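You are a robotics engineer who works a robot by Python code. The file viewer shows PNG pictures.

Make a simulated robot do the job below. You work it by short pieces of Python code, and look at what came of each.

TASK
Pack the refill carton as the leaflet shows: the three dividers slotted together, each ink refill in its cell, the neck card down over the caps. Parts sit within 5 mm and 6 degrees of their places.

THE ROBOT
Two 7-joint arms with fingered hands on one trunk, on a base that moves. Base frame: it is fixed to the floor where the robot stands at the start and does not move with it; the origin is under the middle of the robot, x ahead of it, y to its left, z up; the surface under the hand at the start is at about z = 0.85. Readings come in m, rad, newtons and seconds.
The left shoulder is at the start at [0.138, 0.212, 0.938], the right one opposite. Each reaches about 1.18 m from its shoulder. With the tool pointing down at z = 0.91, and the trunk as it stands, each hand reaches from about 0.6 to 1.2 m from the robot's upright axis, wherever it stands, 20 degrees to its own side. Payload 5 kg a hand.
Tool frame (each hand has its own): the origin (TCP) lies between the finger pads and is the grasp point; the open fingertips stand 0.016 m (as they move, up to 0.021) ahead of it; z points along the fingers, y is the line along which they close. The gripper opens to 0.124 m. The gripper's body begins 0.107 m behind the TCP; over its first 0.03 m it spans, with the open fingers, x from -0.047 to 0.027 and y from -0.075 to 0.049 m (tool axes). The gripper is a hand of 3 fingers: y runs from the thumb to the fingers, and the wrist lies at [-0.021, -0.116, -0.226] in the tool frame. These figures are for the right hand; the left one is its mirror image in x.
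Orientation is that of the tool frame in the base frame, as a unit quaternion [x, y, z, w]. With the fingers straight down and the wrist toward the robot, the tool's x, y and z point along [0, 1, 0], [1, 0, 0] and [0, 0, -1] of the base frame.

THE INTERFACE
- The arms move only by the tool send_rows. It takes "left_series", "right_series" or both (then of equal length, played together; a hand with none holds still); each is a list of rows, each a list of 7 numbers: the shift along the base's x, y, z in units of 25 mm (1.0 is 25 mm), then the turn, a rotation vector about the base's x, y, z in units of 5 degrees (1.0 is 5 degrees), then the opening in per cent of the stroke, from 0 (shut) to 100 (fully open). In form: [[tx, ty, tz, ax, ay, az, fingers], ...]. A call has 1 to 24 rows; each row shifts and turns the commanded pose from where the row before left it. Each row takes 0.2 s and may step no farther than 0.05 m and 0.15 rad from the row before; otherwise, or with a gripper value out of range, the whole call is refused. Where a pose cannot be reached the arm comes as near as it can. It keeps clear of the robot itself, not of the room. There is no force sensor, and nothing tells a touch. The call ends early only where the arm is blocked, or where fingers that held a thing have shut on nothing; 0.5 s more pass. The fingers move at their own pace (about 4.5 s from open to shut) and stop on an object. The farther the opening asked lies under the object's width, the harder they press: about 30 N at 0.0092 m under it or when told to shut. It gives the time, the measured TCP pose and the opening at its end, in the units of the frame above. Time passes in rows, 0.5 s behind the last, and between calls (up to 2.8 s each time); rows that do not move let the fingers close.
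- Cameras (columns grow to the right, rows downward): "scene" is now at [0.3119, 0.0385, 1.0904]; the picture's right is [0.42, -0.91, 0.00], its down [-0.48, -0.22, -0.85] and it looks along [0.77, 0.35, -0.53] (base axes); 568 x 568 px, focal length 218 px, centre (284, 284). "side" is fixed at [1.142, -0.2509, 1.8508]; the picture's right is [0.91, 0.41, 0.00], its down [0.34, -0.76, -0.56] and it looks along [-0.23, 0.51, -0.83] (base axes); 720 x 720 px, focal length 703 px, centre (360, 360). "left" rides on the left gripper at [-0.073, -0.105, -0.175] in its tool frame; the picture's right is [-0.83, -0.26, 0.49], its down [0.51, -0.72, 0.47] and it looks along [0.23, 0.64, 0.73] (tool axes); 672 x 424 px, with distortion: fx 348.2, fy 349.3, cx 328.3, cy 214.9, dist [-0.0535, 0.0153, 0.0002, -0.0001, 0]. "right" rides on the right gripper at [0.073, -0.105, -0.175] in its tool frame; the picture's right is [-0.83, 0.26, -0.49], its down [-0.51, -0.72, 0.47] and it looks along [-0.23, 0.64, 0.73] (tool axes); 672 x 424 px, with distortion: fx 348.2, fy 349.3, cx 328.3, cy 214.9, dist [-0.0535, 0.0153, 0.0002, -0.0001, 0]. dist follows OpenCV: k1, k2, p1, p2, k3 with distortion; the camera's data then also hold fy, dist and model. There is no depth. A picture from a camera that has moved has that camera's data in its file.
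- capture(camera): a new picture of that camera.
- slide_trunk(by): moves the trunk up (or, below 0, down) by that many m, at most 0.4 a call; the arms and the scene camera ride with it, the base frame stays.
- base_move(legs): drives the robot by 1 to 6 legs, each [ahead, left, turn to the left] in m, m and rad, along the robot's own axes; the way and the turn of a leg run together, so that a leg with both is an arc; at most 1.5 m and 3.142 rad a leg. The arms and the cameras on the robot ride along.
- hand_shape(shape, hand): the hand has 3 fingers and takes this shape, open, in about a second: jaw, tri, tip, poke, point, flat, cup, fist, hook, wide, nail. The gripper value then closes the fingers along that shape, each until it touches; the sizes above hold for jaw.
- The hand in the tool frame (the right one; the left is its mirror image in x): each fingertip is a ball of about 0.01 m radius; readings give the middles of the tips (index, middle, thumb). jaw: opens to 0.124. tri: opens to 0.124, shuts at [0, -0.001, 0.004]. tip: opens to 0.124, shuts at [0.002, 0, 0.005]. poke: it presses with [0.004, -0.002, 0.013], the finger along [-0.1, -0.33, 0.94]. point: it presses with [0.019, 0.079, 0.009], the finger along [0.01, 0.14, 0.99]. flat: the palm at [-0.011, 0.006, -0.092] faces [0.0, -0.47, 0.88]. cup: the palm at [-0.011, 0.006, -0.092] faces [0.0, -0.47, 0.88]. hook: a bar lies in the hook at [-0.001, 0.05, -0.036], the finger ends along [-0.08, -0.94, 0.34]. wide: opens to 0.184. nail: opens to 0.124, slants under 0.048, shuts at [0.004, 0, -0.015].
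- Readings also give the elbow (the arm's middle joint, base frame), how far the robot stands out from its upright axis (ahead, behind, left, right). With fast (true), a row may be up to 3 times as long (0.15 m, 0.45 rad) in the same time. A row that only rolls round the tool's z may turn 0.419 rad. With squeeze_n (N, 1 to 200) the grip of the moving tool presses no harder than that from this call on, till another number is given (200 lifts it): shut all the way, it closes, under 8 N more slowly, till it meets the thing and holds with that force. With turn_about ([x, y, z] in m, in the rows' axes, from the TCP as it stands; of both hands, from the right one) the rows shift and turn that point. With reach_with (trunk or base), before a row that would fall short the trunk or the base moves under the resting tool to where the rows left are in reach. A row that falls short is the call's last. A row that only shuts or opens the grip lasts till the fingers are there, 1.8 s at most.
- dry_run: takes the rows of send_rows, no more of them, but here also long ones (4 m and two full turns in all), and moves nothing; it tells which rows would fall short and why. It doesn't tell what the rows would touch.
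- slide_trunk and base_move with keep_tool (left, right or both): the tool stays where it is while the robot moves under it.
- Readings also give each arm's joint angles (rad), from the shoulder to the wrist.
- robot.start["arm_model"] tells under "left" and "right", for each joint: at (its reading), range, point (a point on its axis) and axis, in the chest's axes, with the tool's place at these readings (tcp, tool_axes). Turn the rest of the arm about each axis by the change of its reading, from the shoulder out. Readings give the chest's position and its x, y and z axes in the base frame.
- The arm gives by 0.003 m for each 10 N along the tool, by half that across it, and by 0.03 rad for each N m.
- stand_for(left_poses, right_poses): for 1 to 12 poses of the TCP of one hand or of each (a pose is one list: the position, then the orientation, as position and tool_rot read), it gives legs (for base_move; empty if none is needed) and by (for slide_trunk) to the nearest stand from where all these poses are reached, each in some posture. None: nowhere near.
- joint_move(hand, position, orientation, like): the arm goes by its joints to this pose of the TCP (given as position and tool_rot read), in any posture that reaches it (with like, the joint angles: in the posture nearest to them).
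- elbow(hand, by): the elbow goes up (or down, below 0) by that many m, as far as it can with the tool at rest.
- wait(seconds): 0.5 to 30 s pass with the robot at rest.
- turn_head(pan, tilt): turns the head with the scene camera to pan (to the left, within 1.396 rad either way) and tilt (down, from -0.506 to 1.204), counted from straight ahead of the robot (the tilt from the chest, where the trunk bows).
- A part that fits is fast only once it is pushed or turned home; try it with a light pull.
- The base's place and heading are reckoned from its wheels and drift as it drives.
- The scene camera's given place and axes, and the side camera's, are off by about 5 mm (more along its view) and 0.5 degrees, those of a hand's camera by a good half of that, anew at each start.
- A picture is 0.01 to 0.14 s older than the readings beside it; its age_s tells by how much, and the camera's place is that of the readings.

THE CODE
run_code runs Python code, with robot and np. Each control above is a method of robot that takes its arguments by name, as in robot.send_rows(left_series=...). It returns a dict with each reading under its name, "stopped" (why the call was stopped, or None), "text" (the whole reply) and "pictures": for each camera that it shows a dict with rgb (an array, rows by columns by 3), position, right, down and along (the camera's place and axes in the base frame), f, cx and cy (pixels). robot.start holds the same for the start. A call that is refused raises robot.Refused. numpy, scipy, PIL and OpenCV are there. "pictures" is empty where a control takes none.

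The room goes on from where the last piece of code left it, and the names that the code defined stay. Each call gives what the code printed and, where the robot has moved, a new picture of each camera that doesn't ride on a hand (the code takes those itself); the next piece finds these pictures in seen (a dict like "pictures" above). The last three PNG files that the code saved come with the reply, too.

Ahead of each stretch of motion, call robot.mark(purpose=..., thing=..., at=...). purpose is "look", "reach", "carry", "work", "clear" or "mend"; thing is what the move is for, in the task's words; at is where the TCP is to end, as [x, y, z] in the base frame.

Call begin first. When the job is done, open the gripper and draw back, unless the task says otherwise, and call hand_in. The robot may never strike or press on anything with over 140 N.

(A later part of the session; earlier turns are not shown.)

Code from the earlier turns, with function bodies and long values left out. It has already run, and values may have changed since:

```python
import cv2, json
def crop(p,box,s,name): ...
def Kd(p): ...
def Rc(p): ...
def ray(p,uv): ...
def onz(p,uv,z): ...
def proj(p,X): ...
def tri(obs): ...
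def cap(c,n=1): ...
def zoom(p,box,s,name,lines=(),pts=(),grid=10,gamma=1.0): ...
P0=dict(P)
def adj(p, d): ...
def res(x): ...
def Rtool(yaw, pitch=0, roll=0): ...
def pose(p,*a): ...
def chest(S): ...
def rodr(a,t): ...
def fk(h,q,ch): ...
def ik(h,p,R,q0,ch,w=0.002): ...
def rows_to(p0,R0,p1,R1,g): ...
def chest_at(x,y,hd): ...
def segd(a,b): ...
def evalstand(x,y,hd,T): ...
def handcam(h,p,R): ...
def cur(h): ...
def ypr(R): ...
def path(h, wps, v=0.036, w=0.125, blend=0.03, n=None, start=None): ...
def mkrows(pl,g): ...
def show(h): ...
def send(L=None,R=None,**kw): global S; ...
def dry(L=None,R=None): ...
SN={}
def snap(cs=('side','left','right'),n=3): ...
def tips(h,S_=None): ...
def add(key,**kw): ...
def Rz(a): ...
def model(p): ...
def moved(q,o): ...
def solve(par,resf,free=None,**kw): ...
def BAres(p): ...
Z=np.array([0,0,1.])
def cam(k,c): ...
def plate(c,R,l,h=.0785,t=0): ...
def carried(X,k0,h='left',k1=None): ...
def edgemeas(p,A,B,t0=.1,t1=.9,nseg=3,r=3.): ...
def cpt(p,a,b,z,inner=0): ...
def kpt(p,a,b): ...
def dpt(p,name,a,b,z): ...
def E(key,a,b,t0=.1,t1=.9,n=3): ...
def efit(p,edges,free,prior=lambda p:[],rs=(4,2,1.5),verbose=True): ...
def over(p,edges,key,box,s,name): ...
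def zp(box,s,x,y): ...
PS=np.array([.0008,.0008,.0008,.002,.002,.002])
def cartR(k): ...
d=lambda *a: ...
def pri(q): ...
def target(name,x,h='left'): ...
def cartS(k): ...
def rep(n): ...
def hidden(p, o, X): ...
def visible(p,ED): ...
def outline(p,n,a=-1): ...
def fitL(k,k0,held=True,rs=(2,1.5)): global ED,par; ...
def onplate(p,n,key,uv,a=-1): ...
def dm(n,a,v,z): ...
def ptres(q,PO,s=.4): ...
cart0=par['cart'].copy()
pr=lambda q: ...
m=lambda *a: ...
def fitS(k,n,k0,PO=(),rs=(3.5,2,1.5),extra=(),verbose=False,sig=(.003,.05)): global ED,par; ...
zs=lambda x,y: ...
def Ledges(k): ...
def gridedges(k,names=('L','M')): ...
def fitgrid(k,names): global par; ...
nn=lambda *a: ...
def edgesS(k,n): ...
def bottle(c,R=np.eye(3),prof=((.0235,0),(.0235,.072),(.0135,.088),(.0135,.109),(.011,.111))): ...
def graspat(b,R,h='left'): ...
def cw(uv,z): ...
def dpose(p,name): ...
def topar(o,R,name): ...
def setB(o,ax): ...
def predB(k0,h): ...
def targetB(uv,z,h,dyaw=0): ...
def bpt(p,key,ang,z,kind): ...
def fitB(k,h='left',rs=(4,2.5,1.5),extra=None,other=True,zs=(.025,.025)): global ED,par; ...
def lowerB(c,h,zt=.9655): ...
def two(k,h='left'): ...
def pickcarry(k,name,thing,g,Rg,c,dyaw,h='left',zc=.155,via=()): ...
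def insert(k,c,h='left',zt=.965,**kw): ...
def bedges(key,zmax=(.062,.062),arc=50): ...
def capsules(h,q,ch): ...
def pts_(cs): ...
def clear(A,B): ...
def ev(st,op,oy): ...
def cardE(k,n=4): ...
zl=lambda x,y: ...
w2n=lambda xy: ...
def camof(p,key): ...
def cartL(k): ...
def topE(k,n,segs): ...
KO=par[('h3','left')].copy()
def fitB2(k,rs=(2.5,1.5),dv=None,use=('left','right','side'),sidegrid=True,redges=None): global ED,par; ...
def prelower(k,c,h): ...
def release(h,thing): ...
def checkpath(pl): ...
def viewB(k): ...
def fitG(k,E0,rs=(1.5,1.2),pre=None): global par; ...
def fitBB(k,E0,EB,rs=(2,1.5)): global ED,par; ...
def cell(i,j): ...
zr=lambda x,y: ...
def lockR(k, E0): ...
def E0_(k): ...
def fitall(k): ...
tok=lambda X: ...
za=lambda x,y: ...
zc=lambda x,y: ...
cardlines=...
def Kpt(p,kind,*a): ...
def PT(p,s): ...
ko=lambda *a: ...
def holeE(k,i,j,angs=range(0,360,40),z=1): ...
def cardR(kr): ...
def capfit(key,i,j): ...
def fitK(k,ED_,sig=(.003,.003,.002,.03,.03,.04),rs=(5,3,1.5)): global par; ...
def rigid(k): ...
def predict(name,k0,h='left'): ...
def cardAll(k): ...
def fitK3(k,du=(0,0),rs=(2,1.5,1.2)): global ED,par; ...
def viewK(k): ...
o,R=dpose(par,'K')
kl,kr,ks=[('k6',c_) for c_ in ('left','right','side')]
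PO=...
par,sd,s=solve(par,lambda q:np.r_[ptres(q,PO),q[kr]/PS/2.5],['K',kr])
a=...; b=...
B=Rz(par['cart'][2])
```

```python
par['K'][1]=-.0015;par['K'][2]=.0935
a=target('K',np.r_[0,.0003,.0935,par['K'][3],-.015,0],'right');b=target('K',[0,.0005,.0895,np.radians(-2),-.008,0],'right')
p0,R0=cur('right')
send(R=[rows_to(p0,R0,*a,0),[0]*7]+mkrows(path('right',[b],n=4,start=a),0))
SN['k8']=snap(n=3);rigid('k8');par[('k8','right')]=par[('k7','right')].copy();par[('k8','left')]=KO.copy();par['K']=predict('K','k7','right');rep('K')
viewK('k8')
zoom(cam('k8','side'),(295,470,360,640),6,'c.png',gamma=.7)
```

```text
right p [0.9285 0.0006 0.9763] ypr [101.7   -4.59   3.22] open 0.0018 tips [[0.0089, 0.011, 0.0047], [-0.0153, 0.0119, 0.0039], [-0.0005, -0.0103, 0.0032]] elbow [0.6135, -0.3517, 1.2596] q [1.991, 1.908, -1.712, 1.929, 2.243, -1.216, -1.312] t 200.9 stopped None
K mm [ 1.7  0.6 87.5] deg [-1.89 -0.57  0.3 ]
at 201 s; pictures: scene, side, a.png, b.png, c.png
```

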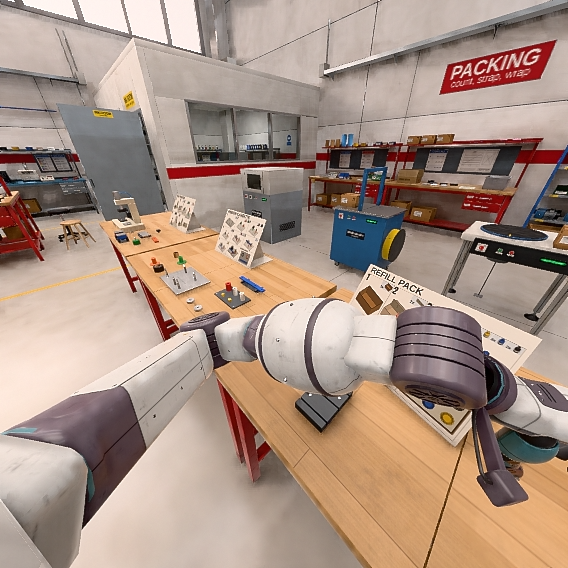

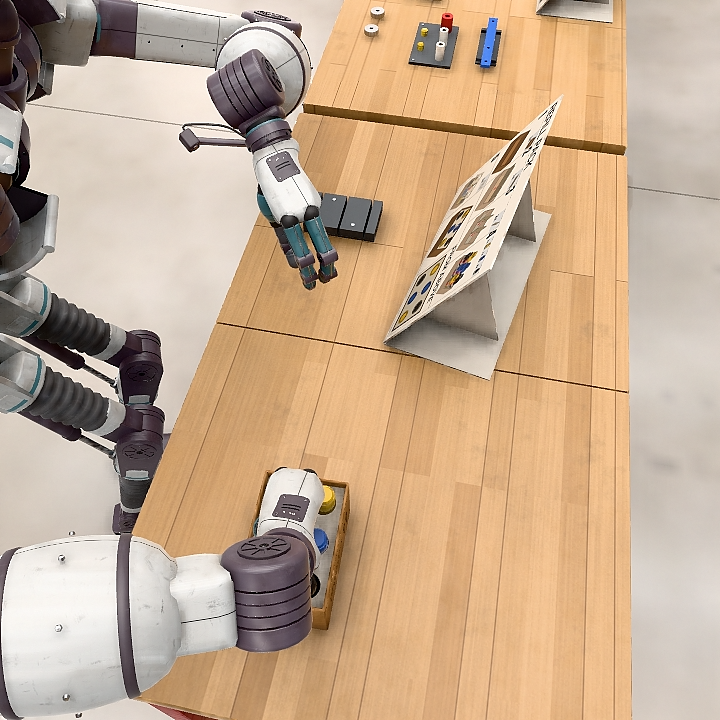

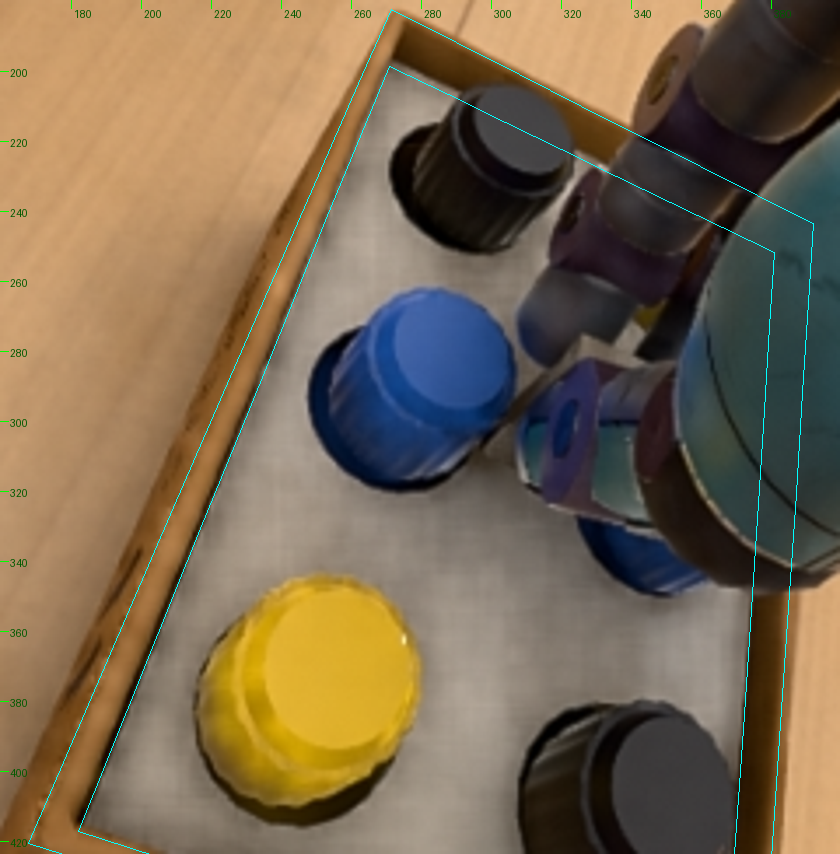

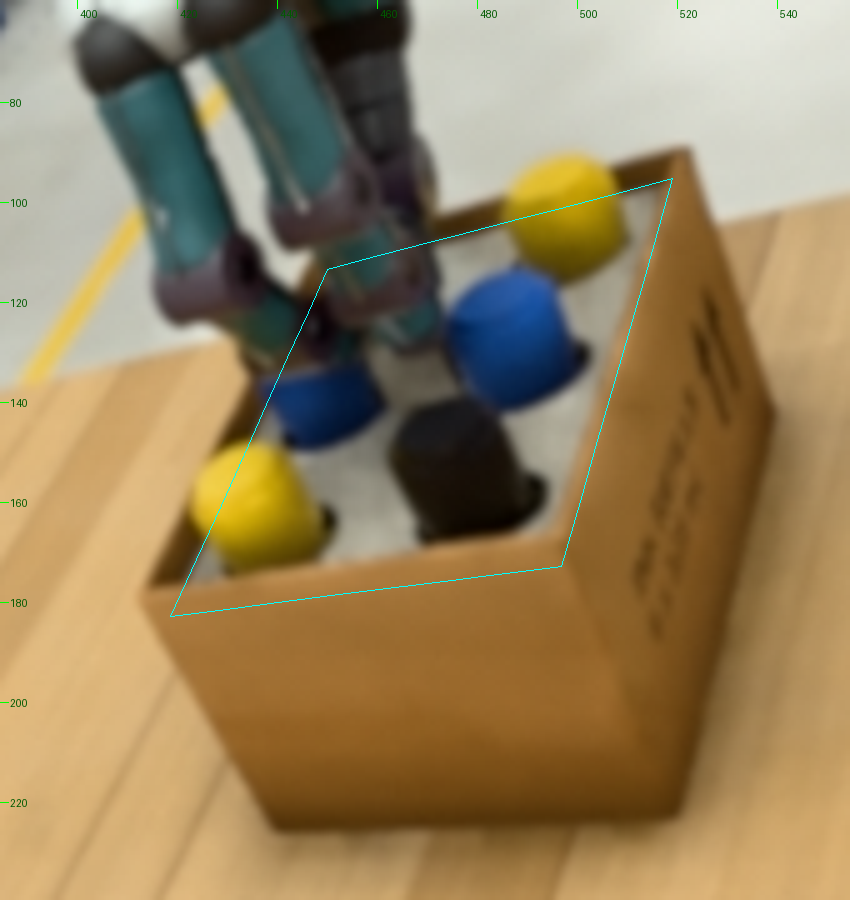

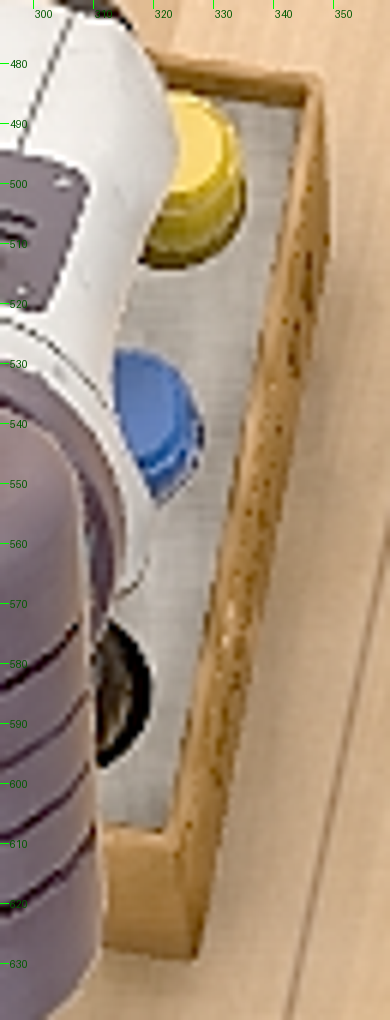

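```python
robot.mark(purpose='clear',thing='neck card',at=[.86,-.13,1.07])
p0,R0=cur('right')
R=[[0]*6+[13],[0,0,.004/.025,0,0,0,13],[0,0,.008/.025,0,0,0,13]]
pl=path('right',[(p0+.06*Z,None),((.86,-.13,1.07),Rtool(60,-8))],v=.028,blend=.02,start=(p0+.012*Z,R0))
R+=mkrows(pl,np.linspace(14,60,len(pl)-1))
if checkpath(pl) and dry(R=R):
    send(R=R);cap('side',4);SN['z']=snap(n=4)
    par['K']=np.array([0,0,.0843,0,0,0]);par[('z','right')]=np.zeros(6);par[('z','left')]=KO.copy()
    ln=cardlines(*dpose(par,'K'))
    u,v=proj(cam('z','right'),cw([0,0],.08))[0].astype(int)
    zoom(cam('z','right'),(u-125,v-110,u+125,v+110),4,'a.png',lines=ln[1:],grid=20);print(u,v)
    zoom(cam('z','left'),(385,60,555,240),5,'b.png',lines=ln[1:2],grid=20)
    zoom(cam('z','side'),(220,460,370,640),6,'c.png',lines=ln[1:],grid=20)
```

```text
clear: other arm 0.164 leaflet 0.301 err -0.0000
13 rows: every row is in reach
right p [ 0.8589 -0.1299  1.0706] ypr [59.54 -7.75  0.33] open 0.0695 tips [[0.0082, 0.047, 0.0044], [-0.0159, 0.0457, 0.0045], [-0.0004, -0.0463, 0.0028]] elbow [0.375, -0.3744, 1.2589] q [2.019, 2.414, -1.536, 2.133, 2.154, -1.044, -0.857] t 204.8 stopped None
287 237
at 205 s; pictures: scene, side, a.png, b.png, c.png
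```

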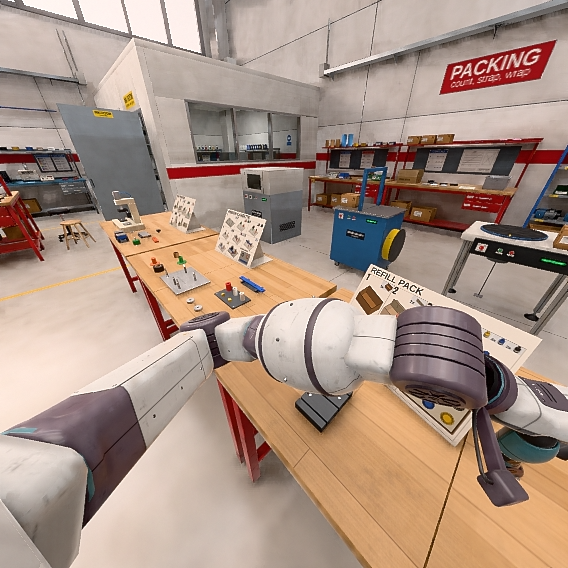

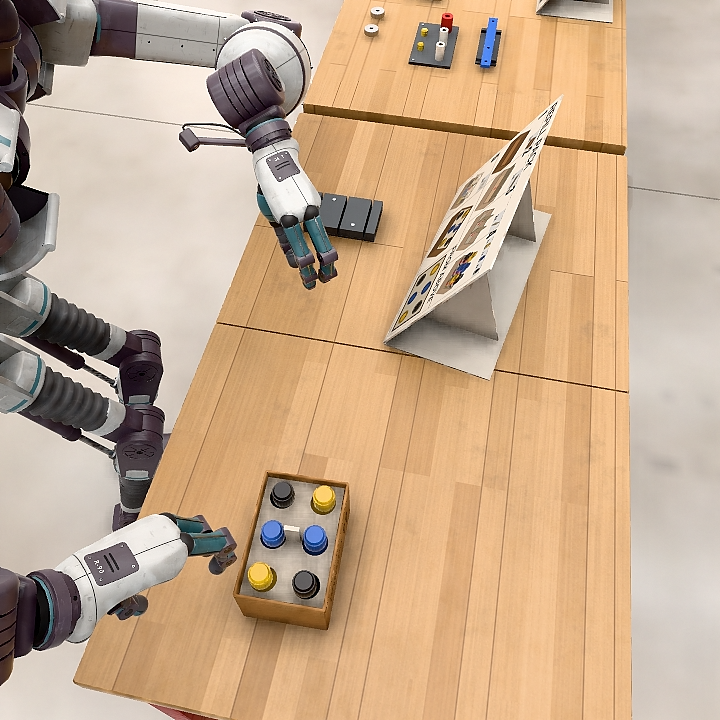

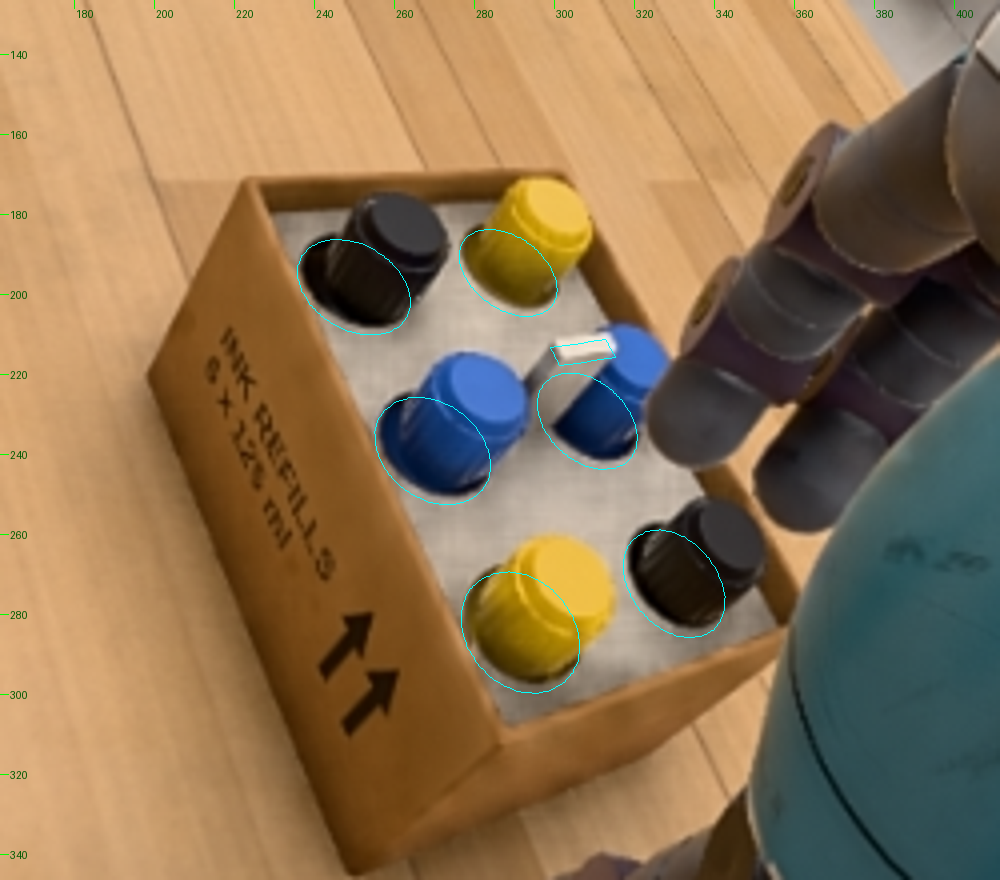

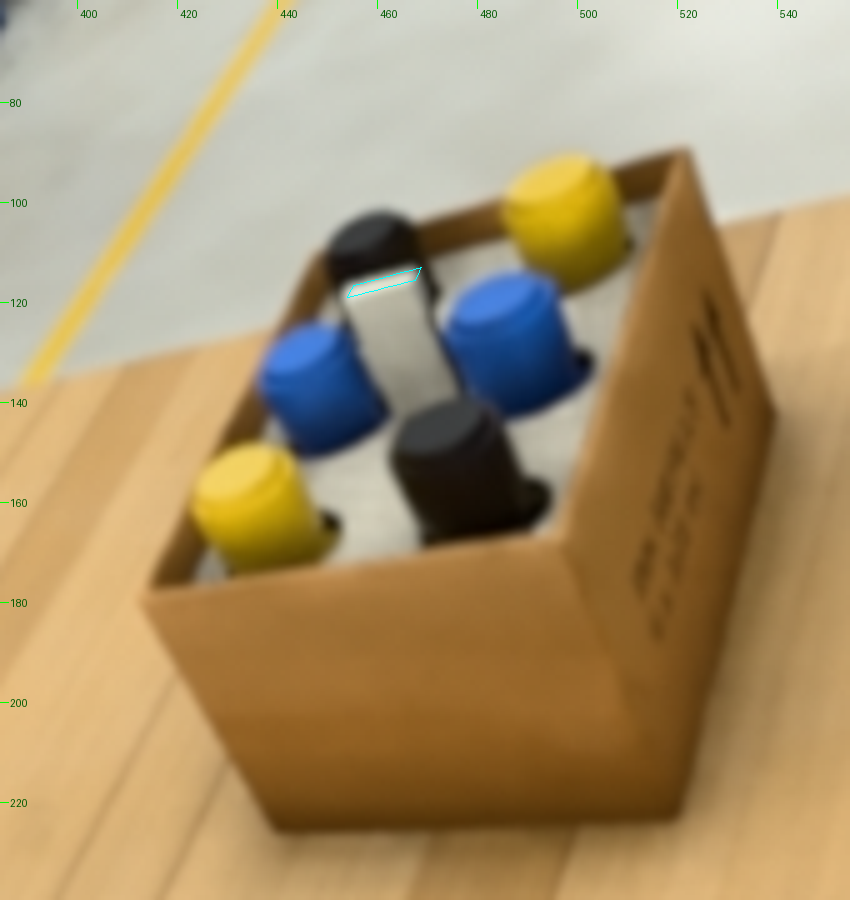

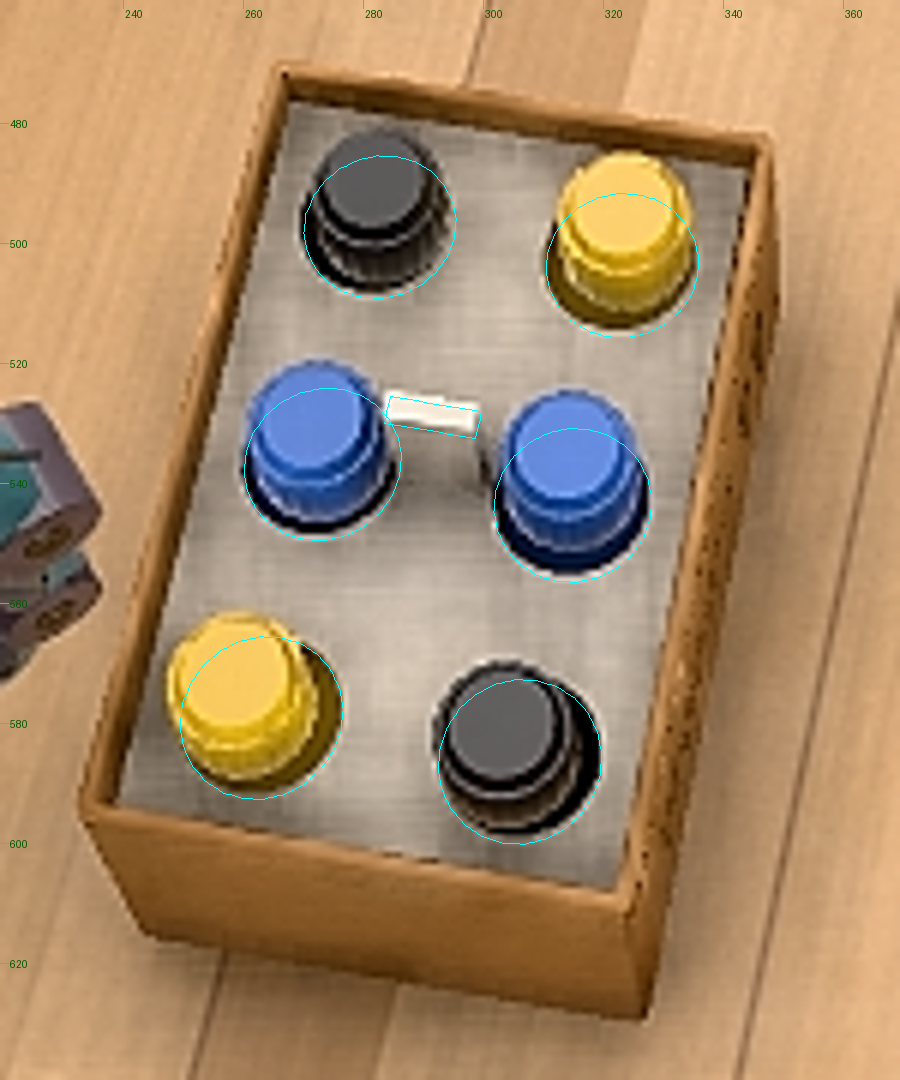

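```python
kl,kr,ks=[('z',c_) for c_ in ('left','right','side')]
zr=lambda x,y:zp((162,127),4,x,y);zs=lambda x,y:zp((220,460),6,x,y);zl=lambda x,y:zp((385,60),5,x,y)
tabz=.0437/par['kd'][5]
PO=[(kr,('c',-1,1,1),zr(246,177)),(kr,('c',1,1,1),zr(566,168)),(kr,('c',-1,-1,1),zr(500,742)),(kr,('c',-1,1,0),zr(146,376)),(kr,ko(-1,1,1),zr(273,211)),(kr,ko(0,0,tabz),zr(583,348)),(ks,ko(0,0,tabz),zs(432,412)),(kl,ko(0,0,tabz),zl(381,279)),(ks,ko(-1,1,1),zs(289,101)),(ks,ko(1,1,1),zs(743,168))]
ED=cartL(kl)[:6]+cartS(ks)+[e for i in(-1,1) for j in(-1,0,1) for e in holeE(ks,i,j,(-130,-90,-50))]+[e for i,j in((-1,1),(-1,0),(-1,-1),(1,-1)) for e in holeE(kr,i,j,(-170,-130,-90))]+[E(kl,ko(-1,-1,1),ko(1,-1,1),.55,.68,1),E(kr,ko(-1,1,1),ko(1,1,1),.03,.2,1)]
p=dict(par);p['K'][1]=.0015
pr=lambda q:np.r_[ptres(q,PO),q[kl]/PS,q[kr]/PS/2,(q['cart'][3:]-cart0[3:])/5e-5]
p,sd=efit(p,ED,['K','cart',kl,kr],pr,rs=(2,1.5),verbose=False);par=p;rep('K');print(sd['K'])
print('carton',par['cart'][:2]-w2n(cart0),np.degrees(par['cart'][2]-cart0[2]))
print({(i,j):((capfit(ks,i,j)+[.0003,-.0006])*1000).round(1) for i in(-1,1) for j in(-1,0,1)})
A=SN['z']['side']['rgb'].astype(np.float32).mean(2);B_=P0['side']['rgb'].astype(np.float32).mean(2)
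print('leaflet shift px',cv2.phaseCorrelate(A[90:380,385:565],B_[90:380,385:565])[0])
```

```text
K mm [ 0.1  0.3 86.4] deg [ 0.91 -1.09  0.07]
[0.0002 0.0002 0.0003 0.0034 0.0062 0.0029]
carton [-0.0015  0.0034] 2.3377398443978334
{(-1, -1): array([-2. , -1.4]), (-1, 0): array([ 1.3, -1.1]), (-1, 1): array([ 2.5, -1.7]), (1, -1): array([-1.1, -2.6]), (1, 0): array([0.7, 1.3]), (1, 1): array([1.3, 2.5])}
leaflet shift px (0.011797034723400657, 0.0012794368402921918)
at 205 s; pictures: none, as the robot has not moved
```

Request:
hand_in()

```text
Handed in.
```

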